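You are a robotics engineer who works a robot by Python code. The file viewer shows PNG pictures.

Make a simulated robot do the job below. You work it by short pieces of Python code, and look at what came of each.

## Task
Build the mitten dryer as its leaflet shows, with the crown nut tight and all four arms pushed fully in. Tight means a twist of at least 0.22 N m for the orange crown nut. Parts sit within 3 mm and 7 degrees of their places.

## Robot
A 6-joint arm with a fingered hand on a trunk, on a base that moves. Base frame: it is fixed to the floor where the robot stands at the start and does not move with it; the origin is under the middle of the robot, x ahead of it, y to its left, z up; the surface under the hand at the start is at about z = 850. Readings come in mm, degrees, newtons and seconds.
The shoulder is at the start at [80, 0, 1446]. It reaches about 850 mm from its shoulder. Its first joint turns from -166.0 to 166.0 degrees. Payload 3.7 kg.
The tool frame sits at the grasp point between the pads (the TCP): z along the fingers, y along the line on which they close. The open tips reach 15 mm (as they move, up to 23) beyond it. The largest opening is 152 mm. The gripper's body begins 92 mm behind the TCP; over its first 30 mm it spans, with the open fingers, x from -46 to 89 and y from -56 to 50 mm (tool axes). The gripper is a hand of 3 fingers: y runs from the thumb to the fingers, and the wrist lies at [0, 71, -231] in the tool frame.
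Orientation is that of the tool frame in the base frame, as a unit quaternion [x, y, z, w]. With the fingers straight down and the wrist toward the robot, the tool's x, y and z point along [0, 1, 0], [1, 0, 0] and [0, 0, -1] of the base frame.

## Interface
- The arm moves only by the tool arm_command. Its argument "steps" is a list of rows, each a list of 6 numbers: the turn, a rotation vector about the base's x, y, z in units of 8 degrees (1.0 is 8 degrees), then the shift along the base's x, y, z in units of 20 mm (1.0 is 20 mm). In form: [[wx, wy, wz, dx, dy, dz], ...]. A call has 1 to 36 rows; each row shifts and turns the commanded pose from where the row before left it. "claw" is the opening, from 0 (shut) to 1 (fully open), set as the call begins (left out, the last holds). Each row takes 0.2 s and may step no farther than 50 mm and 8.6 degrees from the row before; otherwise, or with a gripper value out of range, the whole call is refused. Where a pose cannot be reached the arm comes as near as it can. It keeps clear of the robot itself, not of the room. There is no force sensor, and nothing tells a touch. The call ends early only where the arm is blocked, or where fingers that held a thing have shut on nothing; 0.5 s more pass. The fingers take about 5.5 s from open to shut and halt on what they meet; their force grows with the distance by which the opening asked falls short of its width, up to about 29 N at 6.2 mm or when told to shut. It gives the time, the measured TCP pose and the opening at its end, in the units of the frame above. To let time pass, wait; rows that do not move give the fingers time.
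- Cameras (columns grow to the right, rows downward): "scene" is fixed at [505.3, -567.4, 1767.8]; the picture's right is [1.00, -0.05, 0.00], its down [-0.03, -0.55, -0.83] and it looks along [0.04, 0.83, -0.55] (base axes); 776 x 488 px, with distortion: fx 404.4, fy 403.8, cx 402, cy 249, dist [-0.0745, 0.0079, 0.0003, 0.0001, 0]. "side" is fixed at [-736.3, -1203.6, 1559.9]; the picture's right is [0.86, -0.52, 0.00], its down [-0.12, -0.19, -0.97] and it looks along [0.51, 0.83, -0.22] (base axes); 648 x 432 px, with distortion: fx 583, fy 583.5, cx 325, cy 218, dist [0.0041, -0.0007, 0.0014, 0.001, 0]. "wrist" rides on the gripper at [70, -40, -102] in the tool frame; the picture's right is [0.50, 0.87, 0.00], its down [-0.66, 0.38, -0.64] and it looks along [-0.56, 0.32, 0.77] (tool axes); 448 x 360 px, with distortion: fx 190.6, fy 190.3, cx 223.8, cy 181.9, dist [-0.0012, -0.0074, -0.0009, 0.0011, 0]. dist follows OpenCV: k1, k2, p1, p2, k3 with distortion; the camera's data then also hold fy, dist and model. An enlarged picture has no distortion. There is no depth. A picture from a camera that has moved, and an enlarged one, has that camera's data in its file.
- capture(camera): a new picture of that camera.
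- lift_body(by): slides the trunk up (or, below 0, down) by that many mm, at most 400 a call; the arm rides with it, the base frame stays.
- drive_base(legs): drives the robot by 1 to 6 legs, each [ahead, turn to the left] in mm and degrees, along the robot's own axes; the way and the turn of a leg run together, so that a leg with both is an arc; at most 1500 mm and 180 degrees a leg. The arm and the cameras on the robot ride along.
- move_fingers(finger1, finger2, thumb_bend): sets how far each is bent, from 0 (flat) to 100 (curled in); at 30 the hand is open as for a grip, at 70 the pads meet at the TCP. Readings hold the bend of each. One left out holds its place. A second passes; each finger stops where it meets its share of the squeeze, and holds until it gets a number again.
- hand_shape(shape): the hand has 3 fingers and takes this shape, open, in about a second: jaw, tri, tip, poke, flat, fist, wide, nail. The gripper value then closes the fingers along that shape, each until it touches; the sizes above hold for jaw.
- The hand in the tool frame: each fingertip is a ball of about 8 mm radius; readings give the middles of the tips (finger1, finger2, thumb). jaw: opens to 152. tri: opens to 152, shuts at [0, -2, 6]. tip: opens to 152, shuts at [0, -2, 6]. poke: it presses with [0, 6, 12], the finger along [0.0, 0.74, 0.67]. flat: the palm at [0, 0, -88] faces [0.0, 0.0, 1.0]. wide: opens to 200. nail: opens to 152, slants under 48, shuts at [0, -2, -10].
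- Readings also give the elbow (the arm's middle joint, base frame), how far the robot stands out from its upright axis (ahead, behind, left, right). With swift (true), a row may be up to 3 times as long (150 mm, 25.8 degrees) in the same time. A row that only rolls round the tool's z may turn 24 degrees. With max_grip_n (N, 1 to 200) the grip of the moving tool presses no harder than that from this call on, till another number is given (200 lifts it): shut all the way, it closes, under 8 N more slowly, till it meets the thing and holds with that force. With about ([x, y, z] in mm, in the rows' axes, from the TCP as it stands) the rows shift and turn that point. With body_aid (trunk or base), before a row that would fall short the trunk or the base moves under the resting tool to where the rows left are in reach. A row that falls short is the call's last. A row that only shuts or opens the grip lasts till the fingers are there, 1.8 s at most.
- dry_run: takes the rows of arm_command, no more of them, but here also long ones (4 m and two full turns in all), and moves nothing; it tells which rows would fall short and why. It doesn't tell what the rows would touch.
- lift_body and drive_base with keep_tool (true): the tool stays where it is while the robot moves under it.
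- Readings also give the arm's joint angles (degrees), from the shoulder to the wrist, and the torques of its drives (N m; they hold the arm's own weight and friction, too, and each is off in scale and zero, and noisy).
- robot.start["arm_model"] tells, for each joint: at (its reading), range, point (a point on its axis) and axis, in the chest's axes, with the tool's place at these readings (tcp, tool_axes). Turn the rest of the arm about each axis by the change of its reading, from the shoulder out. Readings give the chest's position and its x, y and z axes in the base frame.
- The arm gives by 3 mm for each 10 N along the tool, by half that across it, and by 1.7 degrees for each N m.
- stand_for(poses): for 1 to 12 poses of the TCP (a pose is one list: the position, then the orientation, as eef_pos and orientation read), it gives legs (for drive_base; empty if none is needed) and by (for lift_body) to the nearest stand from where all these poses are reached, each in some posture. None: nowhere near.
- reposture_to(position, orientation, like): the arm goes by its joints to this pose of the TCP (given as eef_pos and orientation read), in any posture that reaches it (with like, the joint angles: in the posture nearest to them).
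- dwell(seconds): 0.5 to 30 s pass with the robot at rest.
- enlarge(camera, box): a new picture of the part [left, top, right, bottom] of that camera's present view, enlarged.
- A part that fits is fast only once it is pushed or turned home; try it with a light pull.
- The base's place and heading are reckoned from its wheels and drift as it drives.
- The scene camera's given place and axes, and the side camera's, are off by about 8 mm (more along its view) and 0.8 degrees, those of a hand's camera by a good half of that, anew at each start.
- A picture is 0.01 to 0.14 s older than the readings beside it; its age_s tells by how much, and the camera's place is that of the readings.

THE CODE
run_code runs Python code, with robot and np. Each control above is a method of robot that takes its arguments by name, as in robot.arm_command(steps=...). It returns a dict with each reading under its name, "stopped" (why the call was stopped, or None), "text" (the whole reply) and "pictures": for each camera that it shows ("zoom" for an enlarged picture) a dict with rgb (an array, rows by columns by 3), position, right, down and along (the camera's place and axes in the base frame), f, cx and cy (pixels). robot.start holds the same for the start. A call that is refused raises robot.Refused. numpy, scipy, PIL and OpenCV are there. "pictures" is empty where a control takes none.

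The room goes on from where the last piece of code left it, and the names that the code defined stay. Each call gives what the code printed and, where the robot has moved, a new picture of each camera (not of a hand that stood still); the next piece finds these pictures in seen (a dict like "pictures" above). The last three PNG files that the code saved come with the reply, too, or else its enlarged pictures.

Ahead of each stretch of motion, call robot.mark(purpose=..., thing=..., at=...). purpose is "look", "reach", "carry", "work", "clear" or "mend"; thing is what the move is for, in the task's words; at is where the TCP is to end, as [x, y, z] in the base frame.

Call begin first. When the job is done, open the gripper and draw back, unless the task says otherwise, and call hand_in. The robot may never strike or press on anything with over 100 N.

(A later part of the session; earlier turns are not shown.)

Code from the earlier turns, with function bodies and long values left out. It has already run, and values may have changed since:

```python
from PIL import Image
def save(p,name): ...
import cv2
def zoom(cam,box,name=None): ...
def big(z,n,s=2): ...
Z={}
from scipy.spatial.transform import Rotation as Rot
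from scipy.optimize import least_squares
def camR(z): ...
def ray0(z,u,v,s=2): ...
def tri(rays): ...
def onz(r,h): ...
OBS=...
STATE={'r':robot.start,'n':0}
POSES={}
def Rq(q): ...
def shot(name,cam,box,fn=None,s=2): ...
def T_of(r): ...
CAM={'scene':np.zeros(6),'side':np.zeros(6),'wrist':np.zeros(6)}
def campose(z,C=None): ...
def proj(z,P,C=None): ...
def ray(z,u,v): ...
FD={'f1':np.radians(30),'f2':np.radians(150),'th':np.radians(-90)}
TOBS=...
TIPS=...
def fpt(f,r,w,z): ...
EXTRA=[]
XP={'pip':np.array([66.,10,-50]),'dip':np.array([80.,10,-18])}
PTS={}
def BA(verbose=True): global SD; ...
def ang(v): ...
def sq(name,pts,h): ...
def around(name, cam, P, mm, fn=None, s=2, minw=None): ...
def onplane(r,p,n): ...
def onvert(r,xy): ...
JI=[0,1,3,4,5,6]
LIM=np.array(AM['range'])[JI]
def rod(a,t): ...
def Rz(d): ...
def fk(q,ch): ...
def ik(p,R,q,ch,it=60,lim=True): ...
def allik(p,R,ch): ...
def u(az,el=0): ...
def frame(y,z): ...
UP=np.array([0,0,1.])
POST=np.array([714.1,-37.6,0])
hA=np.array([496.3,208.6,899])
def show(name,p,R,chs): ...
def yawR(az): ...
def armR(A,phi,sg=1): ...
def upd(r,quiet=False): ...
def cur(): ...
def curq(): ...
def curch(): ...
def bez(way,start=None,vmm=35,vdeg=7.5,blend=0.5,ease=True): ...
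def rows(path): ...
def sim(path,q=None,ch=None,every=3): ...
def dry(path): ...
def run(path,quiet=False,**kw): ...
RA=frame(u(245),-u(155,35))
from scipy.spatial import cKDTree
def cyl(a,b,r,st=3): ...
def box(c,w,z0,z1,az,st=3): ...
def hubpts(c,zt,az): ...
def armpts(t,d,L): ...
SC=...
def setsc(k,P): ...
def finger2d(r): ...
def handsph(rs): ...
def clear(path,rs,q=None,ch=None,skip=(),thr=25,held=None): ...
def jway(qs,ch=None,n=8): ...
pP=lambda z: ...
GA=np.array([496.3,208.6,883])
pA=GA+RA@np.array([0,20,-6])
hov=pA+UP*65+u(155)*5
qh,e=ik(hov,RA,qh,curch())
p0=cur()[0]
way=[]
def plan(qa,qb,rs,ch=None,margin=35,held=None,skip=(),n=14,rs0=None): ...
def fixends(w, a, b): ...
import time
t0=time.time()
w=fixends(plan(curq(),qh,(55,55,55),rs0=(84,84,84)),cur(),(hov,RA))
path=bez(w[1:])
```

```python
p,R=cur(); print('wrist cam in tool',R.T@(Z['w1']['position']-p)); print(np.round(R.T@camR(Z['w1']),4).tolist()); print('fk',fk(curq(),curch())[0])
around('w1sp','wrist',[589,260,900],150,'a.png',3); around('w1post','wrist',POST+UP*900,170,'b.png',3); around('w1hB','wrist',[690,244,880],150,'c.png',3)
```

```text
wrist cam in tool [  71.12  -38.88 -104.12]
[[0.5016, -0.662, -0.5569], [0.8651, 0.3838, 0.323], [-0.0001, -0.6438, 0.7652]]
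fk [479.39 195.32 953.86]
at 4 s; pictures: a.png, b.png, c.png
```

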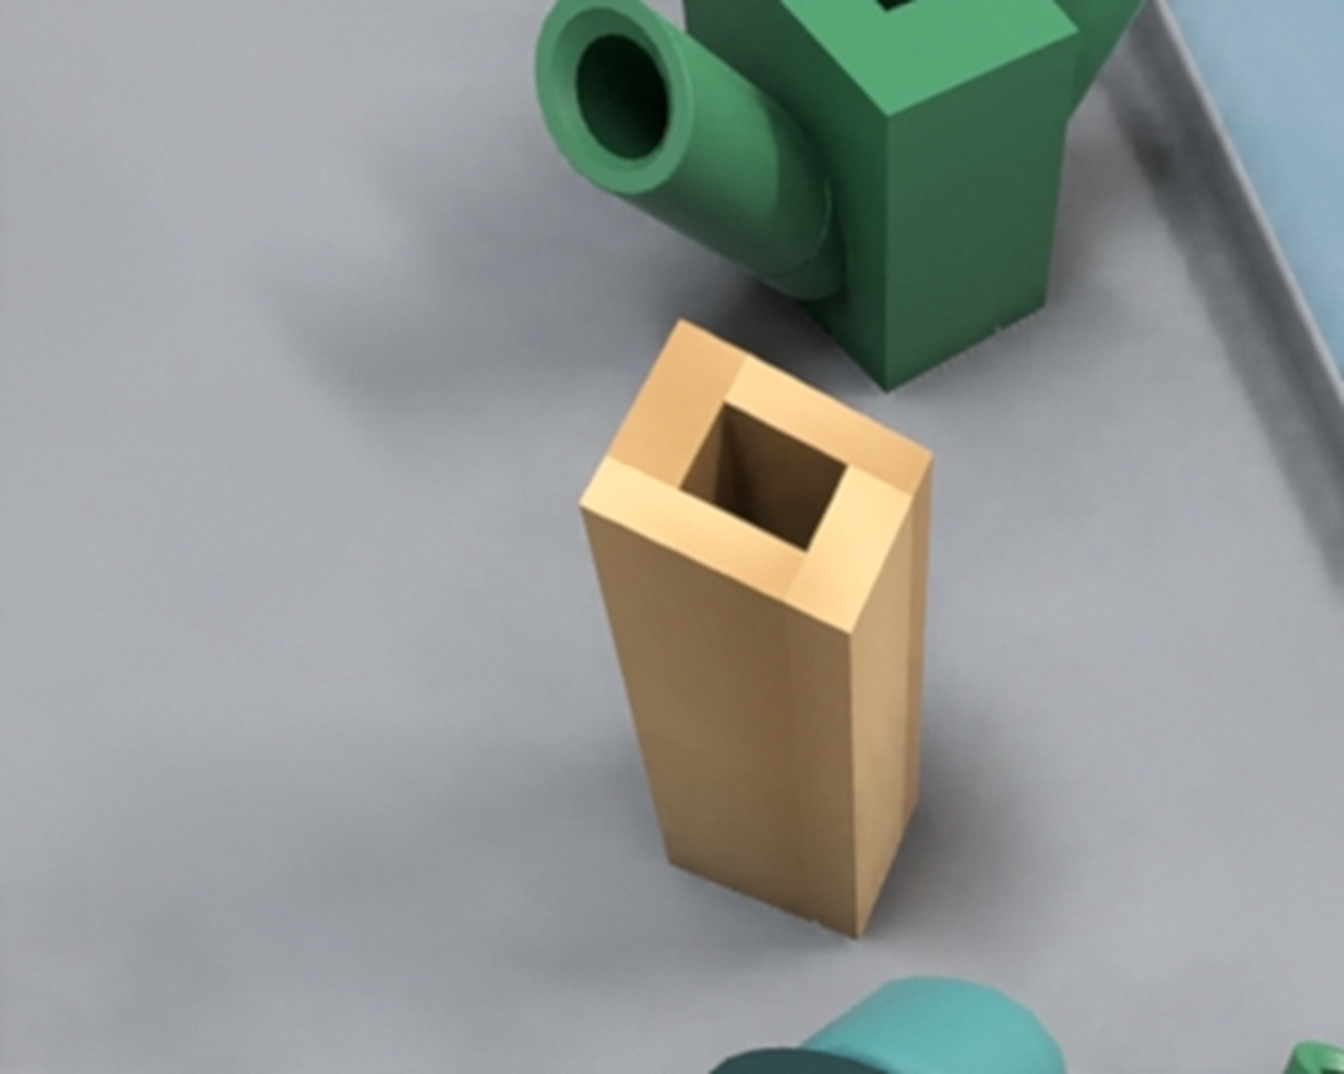

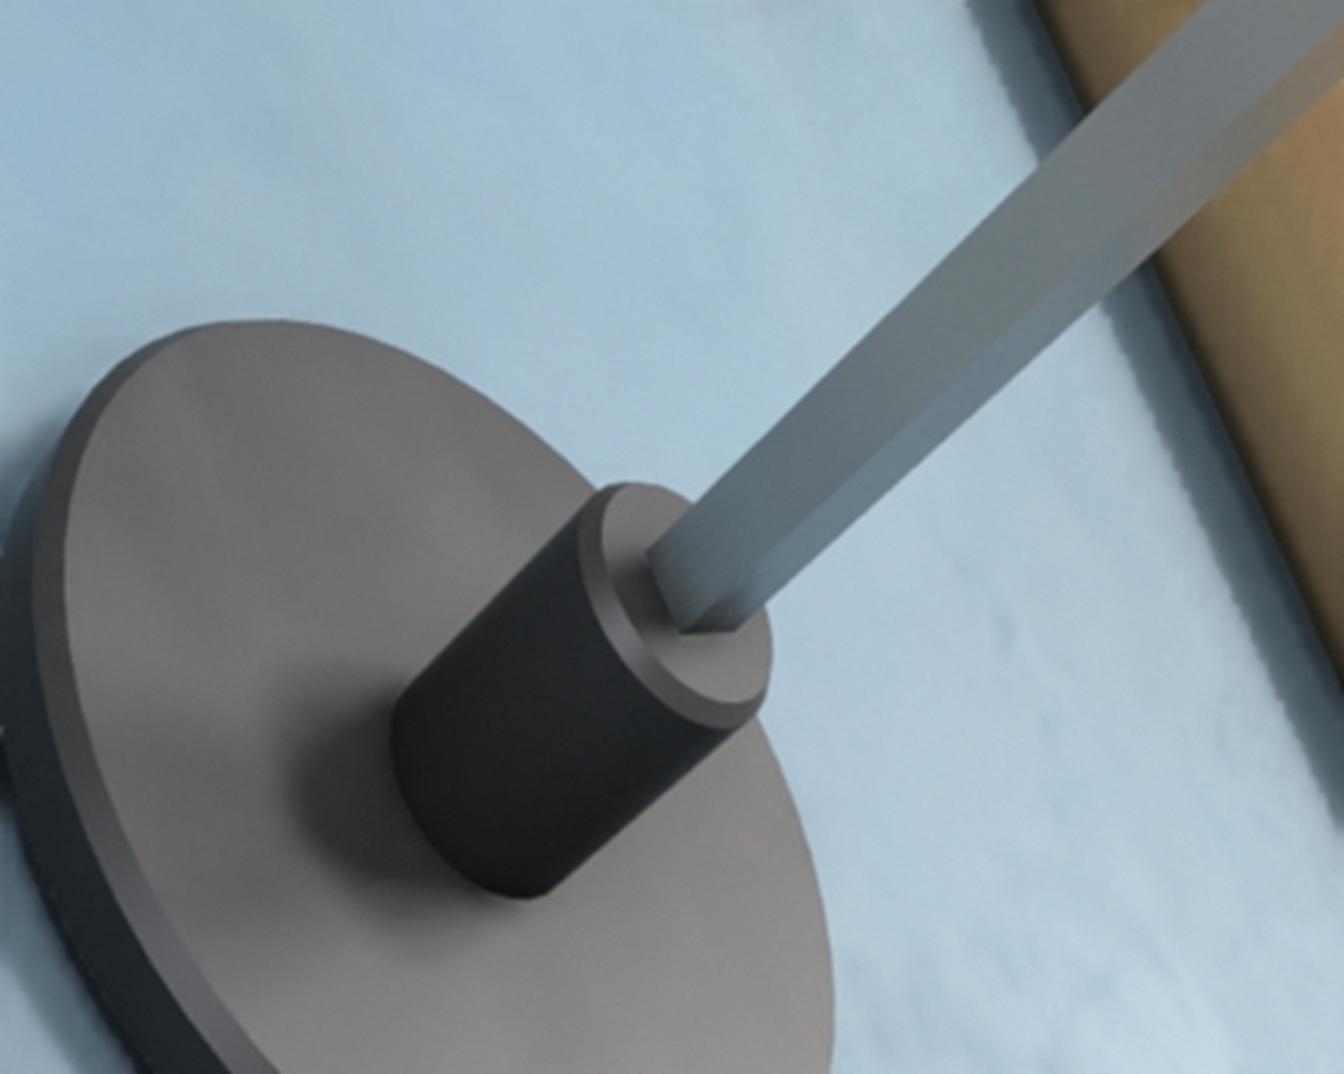

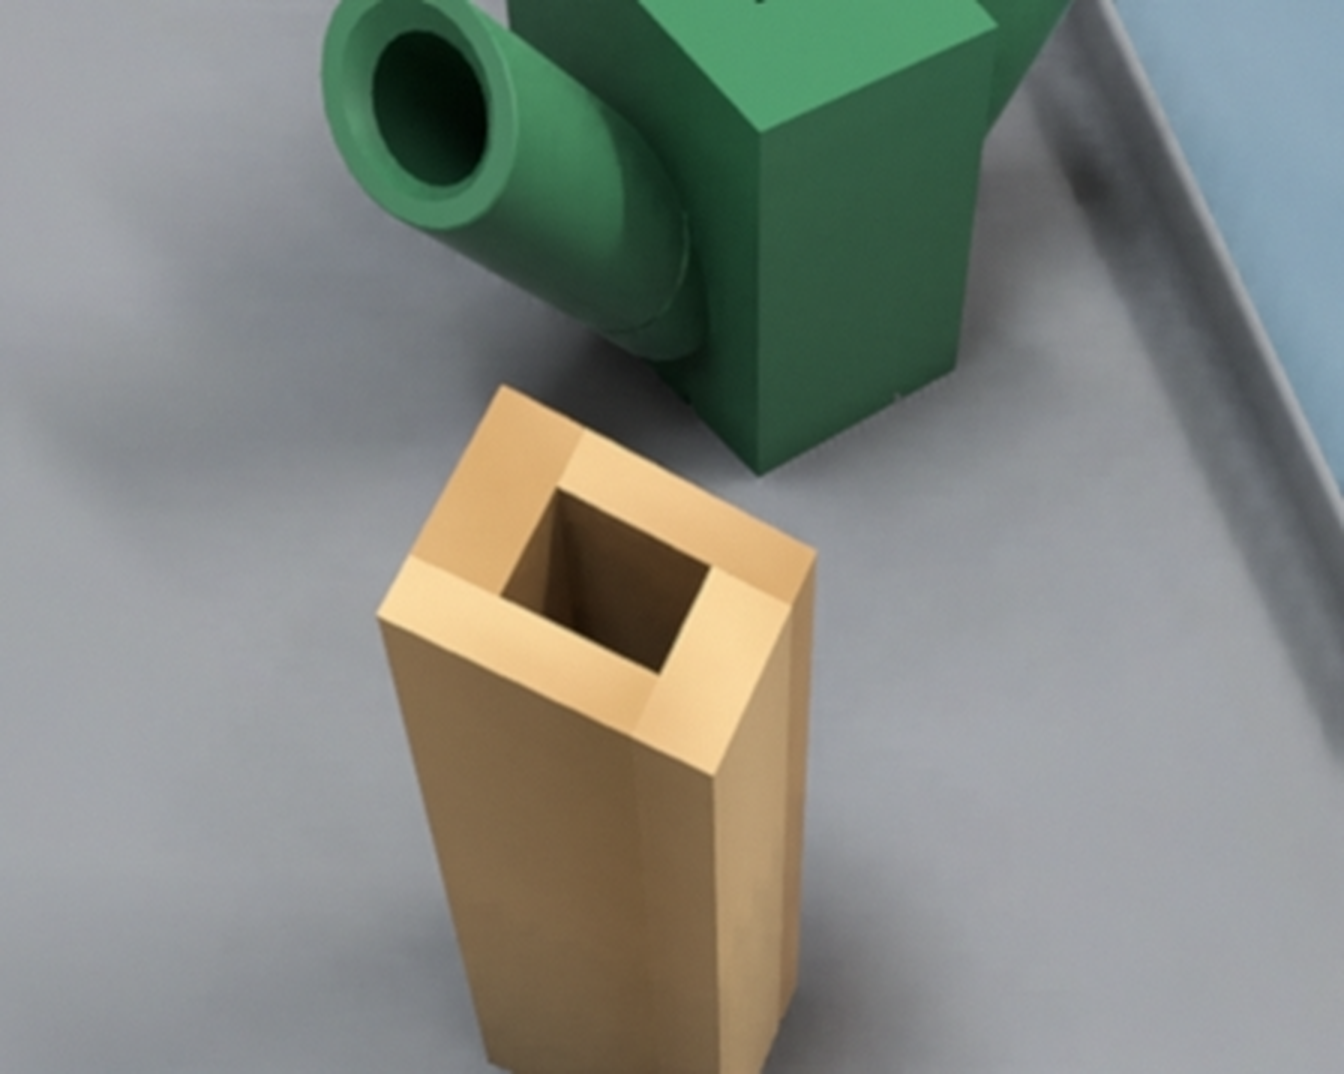

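```python
CT=np.array([70,-40.4,-102.]); CR=camR({'right':[.5,.866,0],'down':[-.6634,.383,-.6428],'along':[-.5567,.3214,.766]})
PC={}      # per-pose correction of the tool (base axes)
DRIVE=[10**9]  # first pose number after the drive
def rv(d): return Rot.from_rotvec(np.radians(d)).as_matrix()
def rdg(r):
    # reading averaged with the joint model
    if '_T' not in r:
        p,R=T_of(r); pf,Rf=fk(np.array(r['joint angles'])[JI],(*r['chest position'],ang(r['chest axes'][0])))[:2]
        r['_T']=((p+pf)/2,Rot.from_matrix([R,Rf]).mean().as_matrix())
    return r['_T']
def toolpose(n,D=None):
    p,R=rdg(POSES[n]); d=(D if D is not None else PC).get(n)
    if d is None: d=np.r_[XP['off'][:3],0,0,XP['off'][3]] if n>=DRIVE[0] else np.zeros(6)
    return p+d[:3],rv(d[3:])@R
def campose(z,C=None,D=None):
    c=(C or CAM)[z['cam']]
    if z['cam']=='wrist':
        p,Rt=toolpose(z.get('pose',STATE['n']),D); o=p+Rt@CT; R=Rt@CR
    else:
        if '_R' not in z: z['_R']=camR(z)
        o,R=z['position'],z['_R']
    return o+R@c[:3],R@rv(c[3:])
XP['off']=np.zeros(4)
def BA(verbose=True):
    names=list(OBS); xn=list(XP)
    pn=sorted({Z[a]['pose'] for k in names for a,_,_ in OBS[k] if Z[a]['cam']=='wrist'}|{Z[t[3]]['pose'] for t in TOBS})
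    for k in names:
        if k not in PTS: PTS[k]=tri([ray(a,u_,v) for a,u_,v in OBS[k]])[0]
    x0=np.concatenate([CAM['scene'],CAM['side'],CAM['wrist']]+[PTS[k] for k in names]+[XP[k] for k in xn]+[PC.get(n,np.zeros(6)) for n in pn])
    def unpack(x):
        C={'scene':x[:6],'side':x[6:12],'wrist':x[12:18]}; P={k:x[18+3*i:21+3*i] for i,k in enumerate(names)}
        i=18+3*len(names);X={};D={}
        for k in xn: X[k]=x[i:i+len(XP[k])]; i+=len(XP[k])
        for n in pn: D[n]=x[i:i+6]; i+=6
        return C,P,X,D
    def res(x,lab=None):
        C,P,X,D=unpack(x); out=[]; cache={}; TP={n:toolpose(n,D) for n in pn}
        def pj(a,p):
            z=Z[a]; key=(z['cam'],z['pose'] if z['cam']=='wrist' else 0)
            if key not in cache: cache[key]=campose(z,C,D)
            o,R=cache[key]; q=(p-o)@R
            return (q[:2]/q[2]*z['f']+np.array([z['cx'],z['cy']])+.5)*z['s']-.5, z['f']*z['s']/q[2]
        def add(n,v):
            v=np.atleast_1d(v); out.append(v)
            if lab is not None: lab.append((n,v))
        for c in C: add(c,C[c]/(np.array([6,6,10,.6,.6,.6])*(.55 if c=='wrist' else 1)))
        add('off',X['off']/[4,4,.5,.4])
        for n in pn: add(('pose',n),(D[n]-(np.r_[X['off'][:3],0,0,X['off'][3]] if n>=DRIVE[0] else 0))/[.5,.5,.5,.1,.1,.1])
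        for k in names:
            for a,u_,v in OBS[k]:
                uv,sc=pj(a,P[k]); add((k,a),(uv-[u_,v])/np.hypot(1.2,0.1*sc))
        for f,j,sd,a,u_,v in TOBS:
            p,R=TP[Z[a]['pose']]; q=X[j]; uv,sc=pj(a,p+R@fpt(f,q[0],sd*q[1],q[2])); add((f,j,a),(uv-[u_,v])/np.hypot(1.5,.2*sc))
        for f,a,u_,v in TIPS:
            r=POSES[Z[a]['pose']];p,R=TP[Z[a]['pose']]; uv,sc=pj(a,p+R@np.array(r['fingertips'][['f1','f2','th'].index(f)])); add((f,'tip',a),(uv-[u_,v])/(1.5*sc))
        for i,fn in enumerate(EXTRA): add(('extra',i),np.array(fn(P,X,pj),float).ravel())
        return np.concatenate(out)
    s=least_squares(res,x0,loss='soft_l1',f_scale=2,x_scale='jac',max_nfev=30)
    C,P,X,D=unpack(s.x); CAM.update(C);PTS.update(P);XP.update(X);PC.update(D)
    lab=[];res(s.x,lab)
    global SD; SD=unpack(np.sqrt(np.diag(np.linalg.pinv(s.jac.T@s.jac))))
    if verbose:
        print('cost',s.cost,len(s.fun)-len(s.x))
        for c in C: print(c,C[c],'+-',SD[0][c])
        print(D,X)
        for n,v in lab:
            if np.abs(v).max()>2.5: print('  big',n,v)
OBS.update({'hA1':[('s_tray',397,459),('c1',889,489),('w1',534,678)],'hA2':[('s_tray',533,453),('c1',1074,548),('w1',659,373)],
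'hA3':[('s_tray',571,499),('c1',993,695),('w1',956,507)],'hA4':[('s_tray',431,506),('c1',804,633),('w1',858,801)],
'hA3b':[('s_tray',566,669),('c1',994,869)],'hA4b':[('s_tray',428,675),('c1',811,808)],
'sp4b':[('c1',1353,563),('w1sp',858,939),('w1',285,80)],'hB4b':[('s_tray',873,487),('w1hB',761,476)],'hB3b':[('s_tray',1007,497),('w1hB',956,369)],
'pb2':[('c_bot',668,467),('w1post',681,633)]})
OBS['pb'].append(('w1post',734,631))
for k,p in zip(('sp1','sp2','sp3','sp4'),[(580,505),(681,318),(934,455),(850,632)]): OBS[k].append(('w1sp',*p))
for k,p in zip(('sp1','sp2','sp3','sp4'),[(1403,199),(1537,231),(1498,331),(1360,298)]): OBS[k].append(('c1',*p))
OBS['hB4'].append(('w1hB',761,132)); OBS['hB3'].append(('w1hB',997,25))
XP['pip47']=np.array([68,7,-49.]);XP['dip47']=np.array([62,6,-14.])
TOBS+=[('f2','pip47',-1,'c1',377,527),('f2','dip47',-1,'c1',548,643),('th','dip47',1,'c1',951,106),('f2','pip47',-1,'s1',428,507),('f2','dip47',-1,'s1',555,573),
('f1','pip47',1,'s1',708,121),('f1','dip47',1,'s1',820,207),('th','dip47',1,'w1',260,292)]
EXTRA.append(lambda P,X,pj:[(P['hA%d'%i][2]-P['hB1'][2])/.1 for i in(1,2,3,4)]+[(P[k][2]-P['sp4b'][2])/.15 for k in('hA3b','hA4b','hB4b','hB3b')]+[v/.15 for k in('hA3','hA4','hB4','hB3','sp4') for v in (P[k]-P[k+'b'])[:2]])
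t0=time.time();BA();print(time.time()-t0)
for k in PTS:
    if k[:2] in('hA','hB','sp','pt','pb','st'): print(k,PTS[k],SD[1][k])
```

```text
cost 117.39207371324107 151
scene [-0.25 -0.01  2.94  0.07  0.73 -0.68] +- [1.6  1.97 3.01 0.08 0.1  0.08]
side [-6.39  4.82 -9.44  0.53  1.07  0.19] +- [3.47 2.34 5.43 0.07 0.1  0.07]
wrist [ 2.35 -1.07 -7.54 -0.12  0.06  0.34] +- [0.34 0.57 0.85 0.12 0.13 0.11]
{0: array([ 0.17,  0.62, -0.3 , -0.01,  0.02, -0.04]), 1: array([-0.12, -0.62,  0.33,  0.03,  0.05,  0.07])} {'pip': array([ 70.77,  11.4 , -51.25]), 'dip': array([ 82.48,  10.49, -17.79]), 'off': array([-0.,  0., -0.,  0.]), 'pip47': array([ 67.14,   7.59, -49.29]), 'dip47': array([ 62.75,   6.08, -14.04])}
  big ('hA4', 's_tray') [ 2.65 -0.47]
  big ('f2', 'dip47', 'c1') [ 2.63 -3.12]
  big ('th', 'dip47', 'c1') [6.36 1.4 ]
  big ('f1', 'dip47', 's1') [-3.53  1.52]
  big ('th', 'dip47', 'w1') [-18.21  -1.05]
  big ('th', 'tip', 'c_hand') [ 1.19 -2.56]
  big ('f2', 'tip', 'c_hand') [-0.28 -4.02]
8.701951026916504
hB1 [692.87 265.63 899.9 ] [0.9  0.98 0.69]
hB2 [717.53 239.43 899.9 ] [0.92 0.96 0.7 ]
hB3 [691.49 214.72 899.91] [0.82 0.82 0.69]
hB4 [666.51 240.75 899.89] [0.8  0.84 0.69]
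sp1 [579.67 273.04 923.91] [0.71 0.84 0.71]
sp2 [604.14 263.75 923.94] [0.73 0.83 0.72]
sp3 [594.67 239.2  923.92] [0.69 0.78 0.71]
sp4 [570.37 248.55 923.91] [0.67 0.78 0.71]
stud [ 711.9   -41.77 1076.17] [0.74 0.8  0.92]
stopTL [ 593.83 3798.87 1106.36] [ 6.92 15.22  5.42]
stopTR [ 784.12 3685.96 1107.52] [ 6.88 14.98  5.25]
strap [ 516.1  -106.01 1054.57] [0.59 0.8  0.92]
strap2 [ 505.93 -106.53 1048.99] [0.59 0.79 0.9 ]
pb [708.19 -49.58 899.94] [0.74 0.79 0.77]
pt [ 708.16  -49.3  1057.67] [0.73 0.79 0.89]
pt2 [ 704.28  -37.94 1057.69] [0.72 0.78 0.89]
pt3 [ 719.47  -45.63 1057.74] [0.76 0.8  0.9 ]
hA1 [484.33 228.15 899.9 ] [0.63 0.72 0.69]
hA2 [517.26 213.09 899.87] [0.61 0.7  0.69]
hA3 [502.18 180.37 899.89] [0.58 0.64 0.69]
hA4 [469.23 195.39 899.92] [0.61 0.66 0.69]
hA3b [502.18 180.37 853.95] [0.59 0.65 0.72]
hA4b [469.27 195.43 853.96] [0.62 0.67 0.72]
sp4b [570.37 248.51 853.95] [0.67 0.79 0.72]
hB4b [666.52 240.66 853.97] [0.8  0.85 0.72]
hB3b [691.43 214.69 853.92] [0.83 0.83 0.72]
pb2 [704.23 -38.05 900.  ] [0.74 0.78 0.77]
at 4 s; pictures: none, as the robot has not moved
```

```python
import inspect
PSIG=np.array([2,2,2,.4,.4,.4])
def BA(verbose=True,nfev=60):
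    names=list(OBS); xn=list(XP)
    pn=sorted({Z[a]['pose'] for k in names for a,_,_ in OBS[k] if Z[a]['cam']=='wrist'}|{Z[t[3]]['pose'] for t in TOBS})
    for k in names:
        if k not in PTS: PTS[k]=tri([ray(a,u_,v) for a,u_,v in OBS[k]])[0]
    x0=np.concatenate([CAM['scene'],CAM['side'],CAM['wrist']]+[PTS[k] for k in names]+[XP[k] for k in xn]+[PC.get(n,np.zeros(6)) for n in pn])
    def unpack(x):
        C={'scene':x[:6],'side':x[6:12],'wrist':x[12:18]}; P={k:x[18+3*i:21+3*i] for i,k in enumerate(names)}
        i=18+3*len(names);X={};D={}
        for k in xn: X[k]=x[i:i+len(XP[k])]; i+=len(XP[k])
        for n in pn: D[n]=x[i:i+6]; i+=6
        return C,P,X,D
    def res(x,lab=None):
        C,P,X,D=unpack(x); out=[]; cache={}; TP={n:toolpose(n,D) for n in pn}
        def pj(a,p):
            z=Z[a]; key=(z['cam'],z['pose'] if z['cam']=='wrist' else 0)
            if key not in cache: cache[key]=campose(z,C,D)
            o,R=cache[key]; q=(p-o)@R; f=z['f']*(1+X['df'][['scene','side','wrist'].index(z['cam'])]/100)
            return (q[:2]/q[2]*f+np.array([z['cx'],z['cy']])+.5)*z['s']-.5, z['f']*z['s']/q[2]
        def add(n,v):
            v=np.atleast_1d(v); out.append(v)
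            if lab is not None: lab.append((n,v))
        for c in C: add(c,C[c]/(np.array([6,6,10,.6,.6,.6])*(.55 if c=='wrist' else 1)))
        add('off',X['off']/[4,4,.5,.4]); add('df',X['df']/FSIG)
        for n in pn: add(('pose',n),(D[n]-(np.r_[X['off'][:3],0,0,X['off'][3]] if n>=DRIVE[0] else 0))/PSIG)
        for k in names:
            for a,u_,v in OBS[k]:
                uv,sc=pj(a,P[k]); add((k,a),(uv-[u_,v])/np.hypot(1.2,0.1*sc))
        for f,j,sd,a,u_,v in TOBS:
            p,R=TP[Z[a]['pose']]; q=X[j]; uv,sc=pj(a,p+R@fpt(f,q[0],sd*X[j[:3]][1],q[2])); add((f,j,a),(uv-[u_,v])/np.hypot(1.5,.2*sc))
        for f,a,u_,v in TIPS:
            r=POSES[Z[a]['pose']];p,R=TP[Z[a]['pose']]; uv,sc=pj(a,p+R@np.array(r['fingertips'][['f1','f2','th'].index(f)])); add((f,'tip',a),(uv-[u_,v])/(1.5*sc))
        for i,fn in enumerate(EXTRA): add(('extra',i),np.array(fn(P,X,pj),float).ravel())
        return np.concatenate(out)
    s=least_squares(res,x0,loss='soft_l1',f_scale=2,max_nfev=nfev)
    C,P,X,D=unpack(s.x); CAM.update(C);PTS.update(P);XP.update(X);PC.update(D)
    global SD,LAB; LAB=[];res(s.x,LAB)
    SD=unpack(np.sqrt(np.diag(np.linalg.pinv(s.jac.T@s.jac))))
    if verbose:
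        print('cost',s.cost,len(s.fun)-len(s.x),s.nfev)
        for c in C: print(c,C[c],'+-',SD[0][c])
        print(D,X)
        for n,v in LAB:
            if np.abs(v).max()>2.3: print('  big',n,v)
XP['df']=np.zeros(3); FSIG=1.
BA(); print(SD[2])
for n,v in LAB:
    if n[0] in FD: print(n,v)
```

```text
code21:41: RuntimeWarning: invalid value encountered in sqrt
  SD=unpack(np.sqrt(np.diag(np.linalg.pinv(s.jac.T@s.jac))))
cost 145.53668224251894 151 18
scene [ 3.27  1.13 13.23 -0.05  0.47 -0.73] +- [2.32 2.65 4.38 0.12 0.14 0.11]
side [-1.    7.43 -2.86  0.53  1.04  0.18] +- [4.8  3.04 8.48 0.1  0.16 0.09]
wrist [ 2.62  0.33 -4.39  0.19 -0.09  0.44] +- [0.52 0.69 1.14 0.2  0.21 0.18]
{0: array([-0.46,  1.86,  0.3 , -0.09,  0.06,  0.09]), 1: array([ 0.32, -2.01,  0.72,  0.02,  0.33,  0.2 ])} {'pip': array([ 69.23,   9.43, -50.18]), 'dip': array([ 80.86,   8.37, -16.96]), 'off': array([-0.,  0.,  0., -0.]), 'pip47': array([  66.58, -615.61,  -49.67]), 'dip47': array([  60.61, -240.13,  -15.44]), 'df': array([ 0.25,  1.  , -0.68])}
  big ('hA4', 's_tray') [ 2.62 -0.29]
  big ('th', 'dip', 'w_th') [3.53 4.01]
  big ('f2', 'dip47', 'c1') [ 2.15 -5.45]
  big ('th', 'dip47', 'c1') [ 7.3  -0.95]
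  big ('f2', 'dip47', 's1') [ 0.25 -6.54]
  big ('f1', 'dip47', 's1') [-6.95  5.23]
  big ('th', 'dip47', 'w1') [-13.42  -7.36]
  big ('f2', 'tip', 'c_hand') [-0.43 -2.44]
{'pip': array([0.45, 0.37, 0.93]), 'dip': array([0.51, 0.41, 0.92]), 'off': array([4. , 4. , 0.5, 0.4]), 'pip47': array([0.53,  nan, 1.  ]), 'dip47': array([0.87, 0.  , 1.12]), 'df': array([0.35, 0.66, 0.46])}
('th', 'pip', 's_hand') [-1.03 -0.9 ]
('th', 'dip', 's_hand') [-0.65  1.07]
('f2', 'pip', 's_hand') [-0.11 -0.12]
('f2', 'dip', 's_hand') [ 1.01 -0.86]
('th', 'pip', 'c_hand') [-0.81 -0.16]
('th', 'dip', 'c_hand') [-0.4  -0.32]
('f2', 'pip', 'c_hand') [0.99 2.11]
('f2', 'dip', 'c_hand') [1.64 0.73]
('th', 'pip', 'w_th') [2.17 2.23]
('th', 'dip', 'w_th') [3.53 4.01]
('f1', 'pip', 'w_f1') [ 0.2  -0.33]
('f1', 'dip', 'w_f1') [0.58 0.52]
('f2', 'pip47', 'c1') [-1.52  1.84]
('f2', 'dip47', 'c1') [ 2.15 -5.45]
('th', 'dip47', 'c1') [ 7.3  -0.95]
('f2', 'pip47', 's1') [ 0.49 -0.9 ]
('f2', 'dip47', 's1') [ 0.25 -6.54]
('f1', 'pip47', 's1') [-0.77  1.69]
('f1', 'dip47', 's1') [-6.95  5.23]
('th', 'dip47', 'w1') [-13.42  -7.36]
('th', 'tip', 's_hand') [-0.36  0.87]
('f2', 'tip', 's_hand') [-0.67 -0.01]
('f1', 'tip', 's_hand') [-0.82  0.66]
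('th', 'tip', 'c_hand') [ 0.01 -1.65]
('f2', 'tip', 'c_hand') [-0.43 -2.44]
('f2', 'tip', 'w_f2') [0.96 0.24]
at 4 s; pictures: none, as the robot has not moved
```

```python
G={}
for f,j,sd,a,u_,v in TOBS: G.setdefault((f,j,sd,Z[a]['pose']),[]).append(ray(a,u_,v))
G[('f1','pip47',1,1)].append(ray('c1',683,255)); G[('f1','dip47',1,1)].append(ray('c1',846,398))
for (f,j,sd,n),rs in G.items():
    if len(rs)>1:
        P,e=tri(rs); p,R=toolpose(n); q=R.T@(P-p); print(f,j,sd,n,'r,w,z',np.array([q@fpt(f,1,0,0),q@fpt(f,0,1,0),q[2]]),e)
def overlay(name,pts=(),lines=(),fn='a.png',circ=()):
    z=Z[name]; s=z['s']; im=np.array(Image.fromarray(z['rgb']).resize((z['rgb'].shape[1]*s,z['rgb'].shape[0]*s),Image.LANCZOS)); I=lambda q:tuple(int(round(v*16)) for v in q)
    for P in pts: cv2.circle(im,I(proj(z,P)),3*16,(255,0,0),-1,cv2.LINE_AA,4)
    for P,r in circ:
        o,R=campose(z); cv2.circle(im,I(proj(z,P)),int(16*r*z['f']*s/((P-o)@R[:,2])),(255,255,0),1,cv2.LINE_AA,4)
    for L in lines:
        q=proj(z,np.array(L))
        for a,b in zip(q[:-1],q[1:]): cv2.line(im,I(a),I(b),(255,0,255),1,cv2.LINE_AA,4)
    if fn: Image.fromarray(im).save(fn)
    return im
p,R=toolpose(1); tips=[p+R@np.array(t) for t in POSES[1]['fingertips']]
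caps=[p+R@fpt(f,XP[j][0],sd*XP[j[:3]][1],XP[j][2]) for f in FD for j in('pip47','dip47') for sd in(1,-1)]
for n,fn in(('c1','a.png'),('s1','b.png'),('w1','c.png')): overlay(n,caps,circ=[(t,8) for t in tips],fn=fn)
```

```text
th pip -1 0 r,w,z [ 68.11 -12.16 -49.29] [2.08, 2.08]
th dip -1 0 r,w,z [ 79.99 -11.24 -16.52] [1.85, 1.85]
f2 pip 1 0 r,w,z [ 72.09  10.08 -49.9 ] [2.73, 2.73]
f2 dip 1 0 r,w,z [ 83.6    9.32 -16.02] [2.57, 2.57]
f2 pip47 -1 1 r,w,z [ 67.34  -9.32 -48.09] [1.52, 1.52]
f2 dip47 -1 1 r,w,z [ 63.68  -9.22 -13.04] [1.67, 1.67]
th dip47 1 1 r,w,z [ 56.9    9.3  -17.35] [0.08, 0.08]
f1 pip47 1 1 r,w,z [ 68.34   9.35 -48.73] [1.7, 1.7]
f1 dip47 1 1 r,w,z [ 66.1    9.51 -13.95] [1.45, 1.45]
at 4 s; pictures: a.png, b.png, c.png
```

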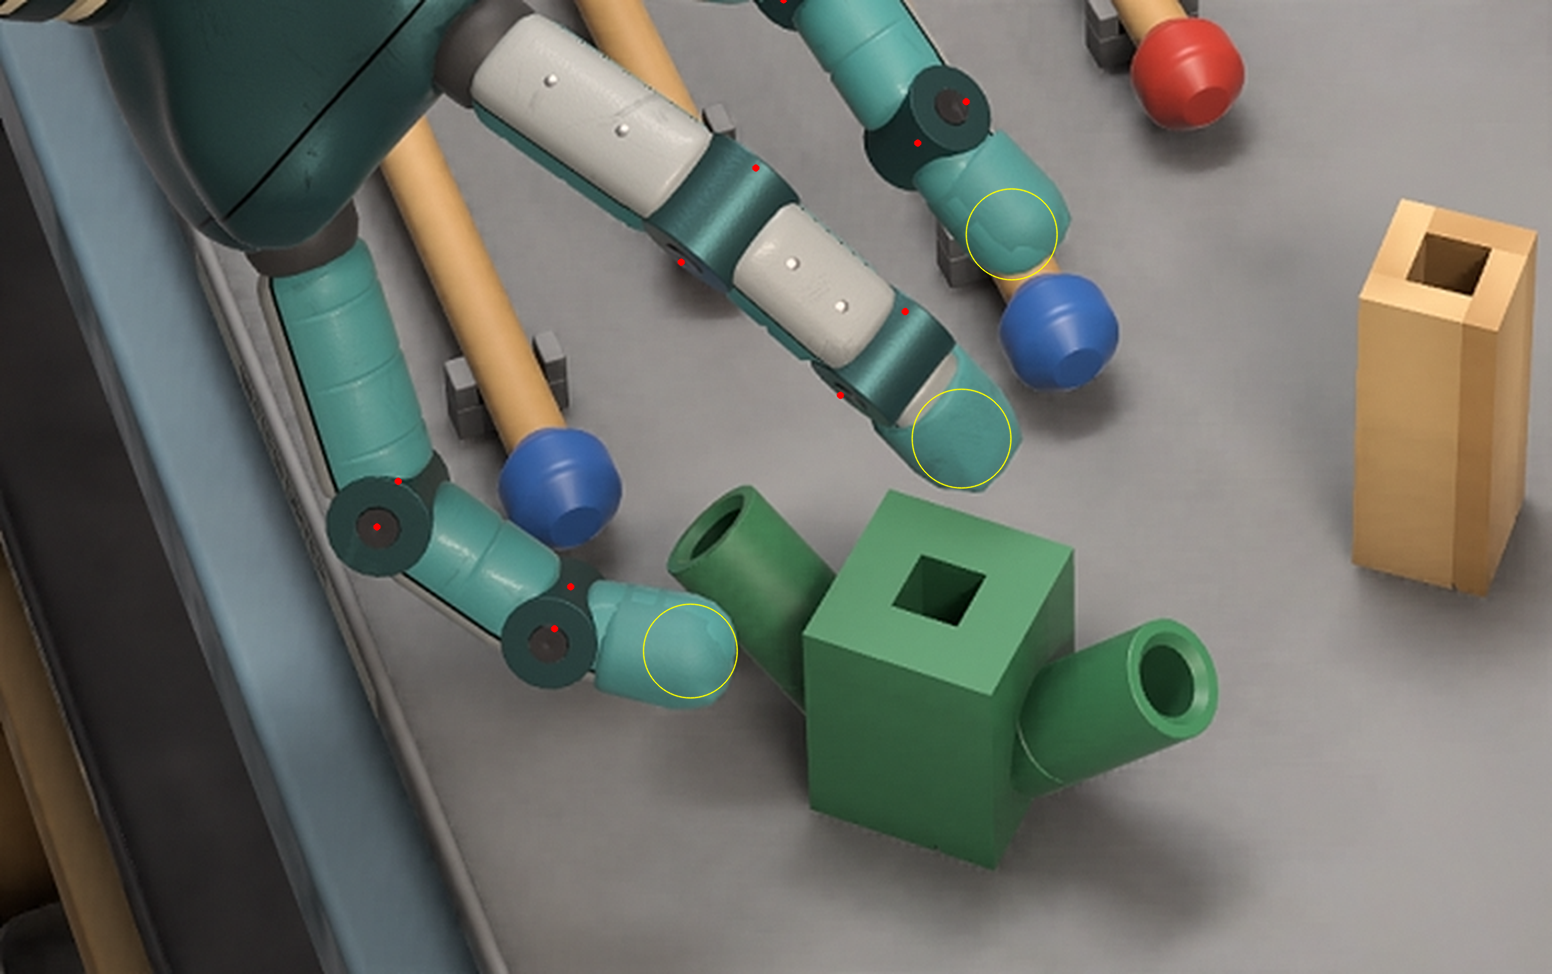

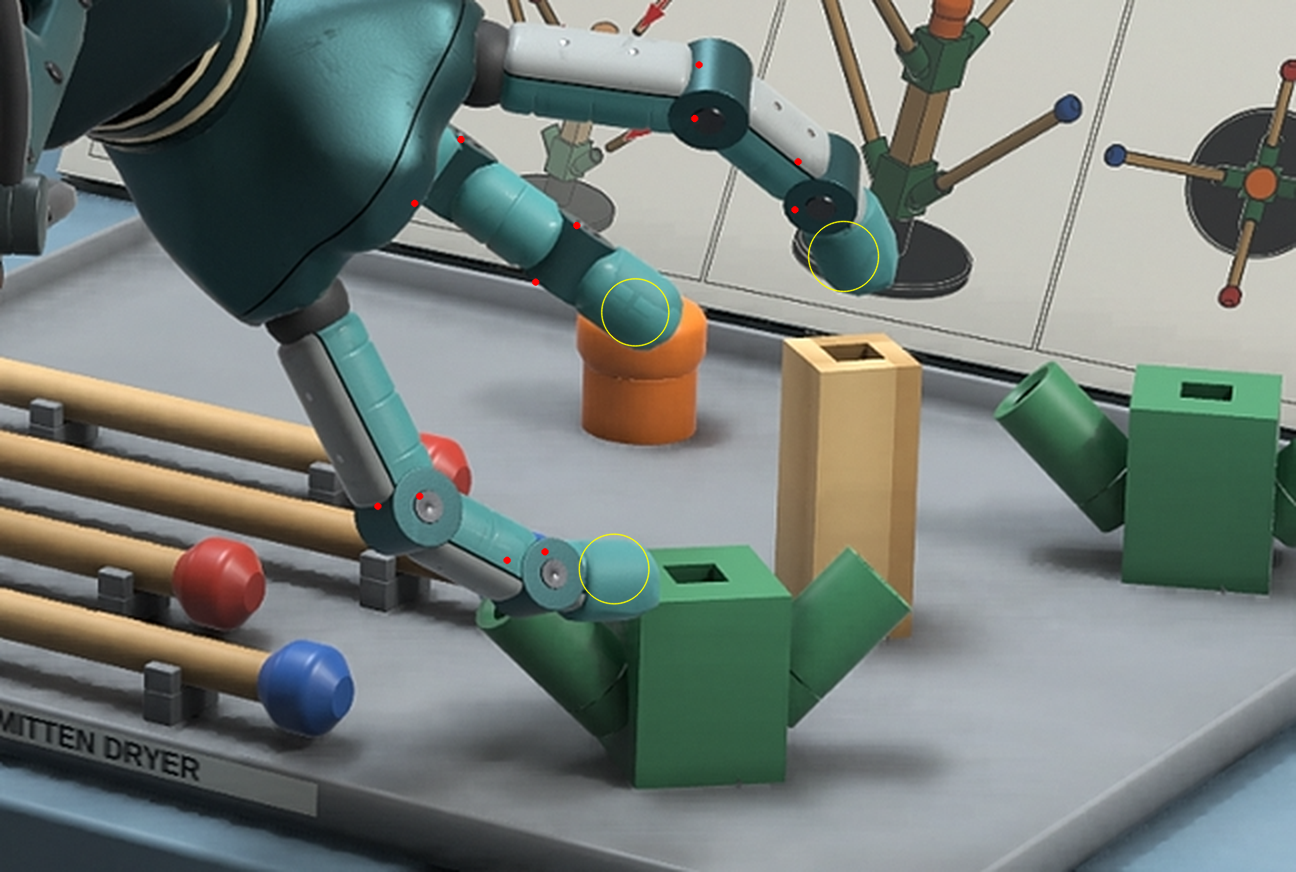

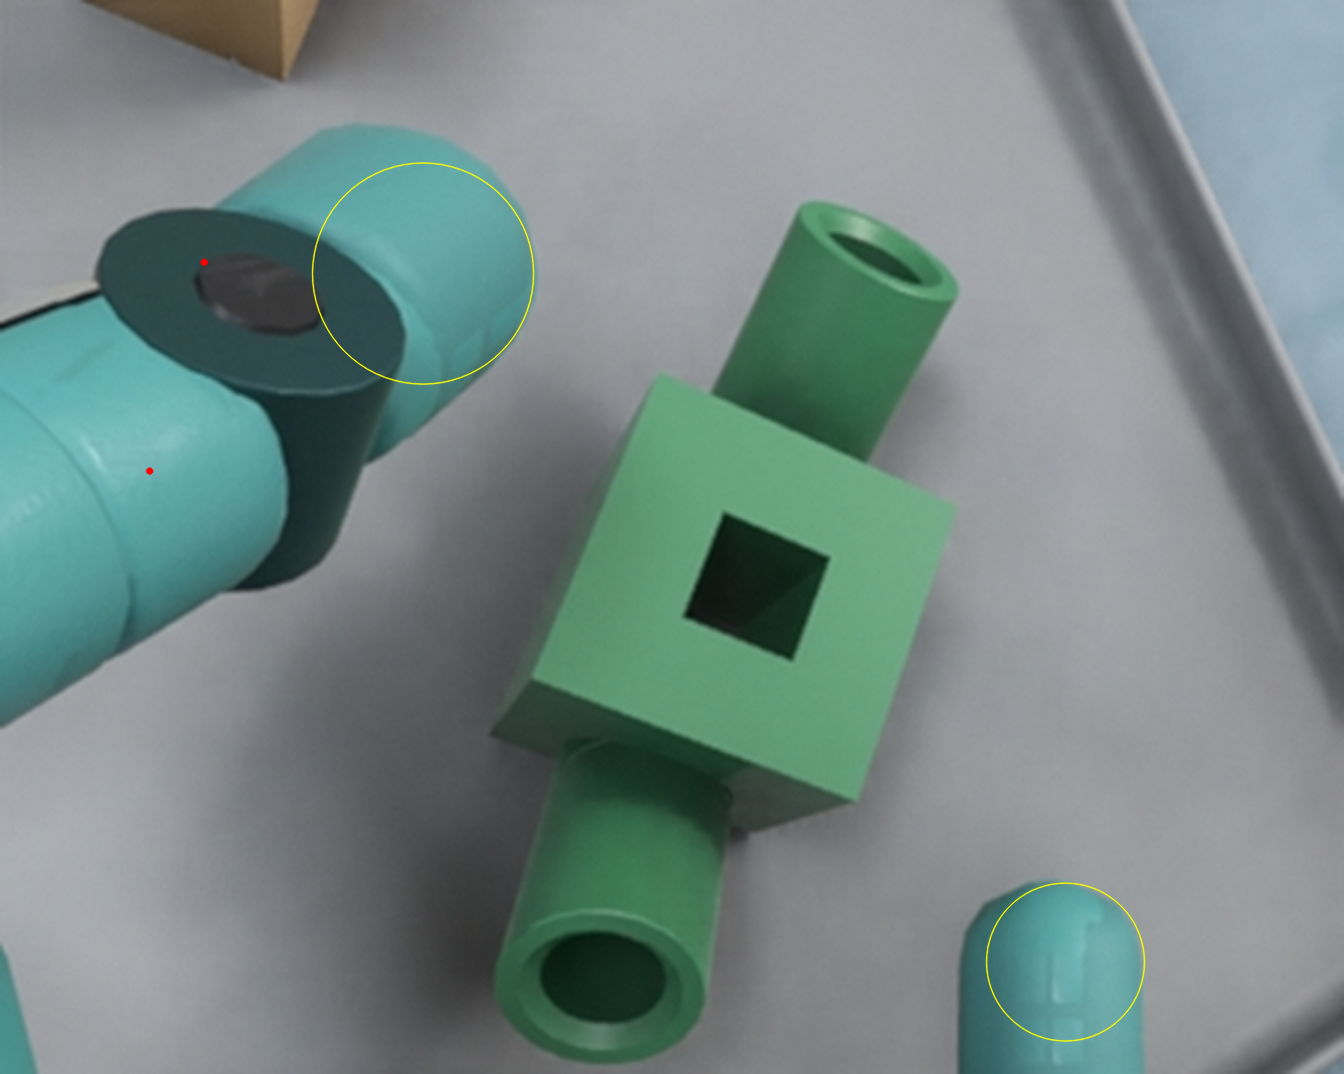

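```python
TOBS=[(f,(j+'T' if f=='th' else j),sd,a,u_,v) for f,j,sd,a,u_,v in TOBS]
XP['pip47']=np.array([68,10,-49.]);XP['dip47']=np.array([64,9,-14.])
for j in('pip','dip','dip47'): XP[j+'T']=XP[j].copy()
def links(P,X,pj):
    L=lambda j,t:np.hypot(X[j][0]-t[0],X[j][2]-t[-1])
    l3=L('dip',(84.0,6.3)); l2=L('dip',X['pip'])
    return [(L('dipT',(84.3,6))-l3)/.4,(L('dip47',(51.6,5.9))-l3)/.4,(L('dip47T',(51.7,5.9))-l3)/.4,(L('dipT',X['pipT'])-l2)/.1,(L('dip47',X['pip47'])-l2)/.1]+[X[j][1]-X[j[:3]][1] for j in X if j[:3] in('pip','dip')]
EXTRA.append(links)
FSIG=.01; XP['df']=np.zeros(3); PSIG=np.array([.7,.7,.7,.15,.15,.15])
BA()
for k in PTS:
    if k[:2] in('hA','hB','sp','pt','pb') or k=='stud': print(k,PTS[k],SD[1][k])
```

```text
cost 39.021661469507336 154 40
scene [ 2.92  2.45  9.69  0.08  0.49 -0.75] +- [1.67 1.96 2.89 0.08 0.1  0.08]
side [3.76 5.54 0.18 0.49 0.81 0.21] +- [3.46 2.4  5.22 0.07 0.11 0.07]
wrist [ 2.45  0.53 -4.73  0.11  0.    0.19] +- [0.46 0.55 0.76 0.12 0.14 0.12]
{0: array([-0.15,  0.05, -0.4 , -0.02, -0.01, -0.03]), 1: array([ 0.07, -0.03,  0.54,  0.01,  0.04,  0.01])} {'pip': array([ 68.95,   9.48, -50.29]), 'dip': array([ 80.4 ,   8.52, -16.83]), 'off': array([ 0., -0., -0., -0.]), 'pip47': array([ 67.83,   9.48, -48.83]), 'dip47': array([ 64.42,   8.52, -13.63]), 'df': array([-0.,  0., -0.]), 'pipT': array([ 69.51,   9.48, -50.4 ]), 'dipT': array([ 81.56,   8.52, -17.17]), 'dip47T': array([ 57.02,   8.52, -16.9 ])}
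  big ('f2', 'tip', 'c_hand') [-0.41 -2.39]
hB1 [690.59 265.73 899.22] [0.95 1.01 0.8 ]
hB2 [715.2  239.77 899.22] [0.97 0.99 0.8 ]
hB3 [689.47 215.13 899.24] [0.88 0.86 0.8 ]
hB4 [664.53 240.9  899.21] [0.86 0.88 0.8 ]
sp1 [578.01 272.65 923.09] [0.8  0.87 0.82]
sp2 [602.37 263.51 923.12] [0.81 0.87 0.82]
sp3 [593.06 239.13 923.09] [0.77 0.82 0.82]
sp4 [568.91 248.34 923.08] [0.76 0.82 0.82]
stud [ 711.02  -39.82 1074.38] [0.84 0.83 0.96]
pb [707.14 -47.54 899.15] [0.83 0.81 0.85]
pt [ 707.28  -47.31 1055.99] [0.83 0.81 0.93]
pt2 [ 703.4   -36.03 1056.01] [0.82 0.81 0.93]
pt3 [ 718.53  -43.61 1056.04] [0.85 0.83 0.94]
hA1 [483.6  227.87 899.24] [0.73 0.77 0.8 ]
hA2 [516.31 213.04 899.2 ] [0.71 0.75 0.8 ]
hA3 [501.47 180.49 899.2 ] [0.68 0.7  0.8 ]
hA4 [468.71 195.31 899.24] [0.7  0.72 0.8 ]
hA3b [501.45 180.45 853.64] [0.69 0.71 0.82]
hA4b [468.7  195.31 853.65] [0.71 0.72 0.83]
sp4b [568.96 248.3  853.66] [0.76 0.83 0.82]
hB4b [664.55 240.81 853.69] [0.87 0.89 0.83]
hB3b [689.42 215.1  853.62] [0.88 0.87 0.83]
pb2 [703.14 -36.08 899.22] [0.83 0.8  0.85]
at 4 s; pictures: none, as the robot has not moved
```

```python
print(ik(*cur(),curq(),(0,0,1325,0)),ik(*cur(),curq(),(60,0,1325,0)))
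r=upd(robot.lift_body(by=-120,keep_tool=True))
if not r['stopped']:
    DRIVE[0]=STATE['n']+1
    r=upd(robot.drive_base(legs=[[60,0]],keep_tool=True)); print(r['text'])
def bend(r): return 30+(84.3-r)/76.3*40
if not r['stopped']:
    r=upd(robot.move_fingers(finger1=bend(21),finger2=bend(21)))
around('c2','scene',hov+[-10,0,-10],260,'a.png'); around('s2','side',hov+[-10,0,-10],300,'b.png'); around('w2','wrist',hA+[0,-15,0],180,'c.png',3)
```

```text
(array([-46.46,   1.86, 118.34, -26.26, -61.35, 139.46]), np.float64(0.00010061035635758828)) (array([-56.38,  -4.22, 125.12, -34.76, -66.3 , 147.26]), np.float64(0.00032520737057823985))
#2 {'stopped': None, 'time_s': 6.8, 'eef_pos': [480.4, 194.7, 954.3], 'orientation': [0.866, -0.191, 0.451, 0.099], 'width': 87.3, 'bend': [47.0, 47.0, 47.0], 'fingertips': [[44.8, 25.7, 6.1], [-44.3, 26.3, 5.7], [-0.2, -51.7, 5.9]], 'joint angles': [-46.6, 1.7, 0.0, 118.5, -26.3, -61.4, 139.5], 'joint torques': [1.81, 5.14, 1.64, 4.24, -0.52, 1.03, 0.18], 'chest position': [0.5, 0.8, 1326.3]}
#3 {'stopped': None, 'time_s': 8.5, 'eef_pos': [482.1, 194.5, 954.5], 'orientation': [0.867, -0.189, 0.451, 0.098], 'width': 87.3, 'bend': [47.0, 47.0, 47.0], 'fingertips': [[44.8, 25.7, 6.1], [-44.3, 26.3, 5.7], [-0.2, -51.7, 5.9]], 'joint angles': [-56.5, -4.4, 0.0, 125.1, -34.8, -66.2, 147.4], 'joint torques': [1.49, 3.73, 1.61, 4.69, -0.55, 0.76, 0.15], 'chest position': [61.1, 1.2, 1327.2]}
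time_s: 8.5
eef_pos: [482.1, 194.5, 954.5]
orientation: [0.867, -0.189, 0.451, 0.098]
width: 87.3
shape: jaw
bend: [47.0, 47.0, 47.0]
fingertips: [[44.8, 25.7, 6.1], [-44.3, 26.3, 5.7], [-0.2, -51.7, 5.9]]
joint angles: [-56.5, -4.4, 0.0, 125.1, -34.8, -66.2, 147.4]
joint torques: [1.49, 3.73, 1.61, 4.69, -0.55, 0.76, 0.15]
elbow: [145.9, 7.9, 982.9]
trunk travel left (down, up): [-687.0, 153.0]
robot x, y, heading: [62.9, -2.3, -0.0]
stands out: [461.0, 268.0, 304.0, 304.0]
chest position: [61.1, 1.2, 1327.2]
chest axes: [[1.0, 0.0, -0.0006], [0.0, 1.0, -0.0001], [0.0006, 0.0001, 1.0]]
#4 {'stopped': None, 'time_s': 9.6, 'eef_pos': [481.6, 194.4, 954.7], 'orientation': [0.866, -0.191, 0.451, 0.1], 'width': 51.1, 'bend': [62.0, 62.0, 47.0], 'fingertips': [[19.1, 11.2, 6.3], [-18.8, 11.3, 5.8], [-0.2, -51.7, 5.9]], 'joint angles': [-56.5, -4.3, 0.0, 125.1, -34.8, -66.2, 147.3], 'joint torques': [1.67, 3.74, 1.04, 4.54, -0.51, 0.88, 0.12], 'chest position': [61.3, 0.7, 1326.9]}
at 10 s; pictures: scene, wrist, side, a.png, b.png, c.png
```

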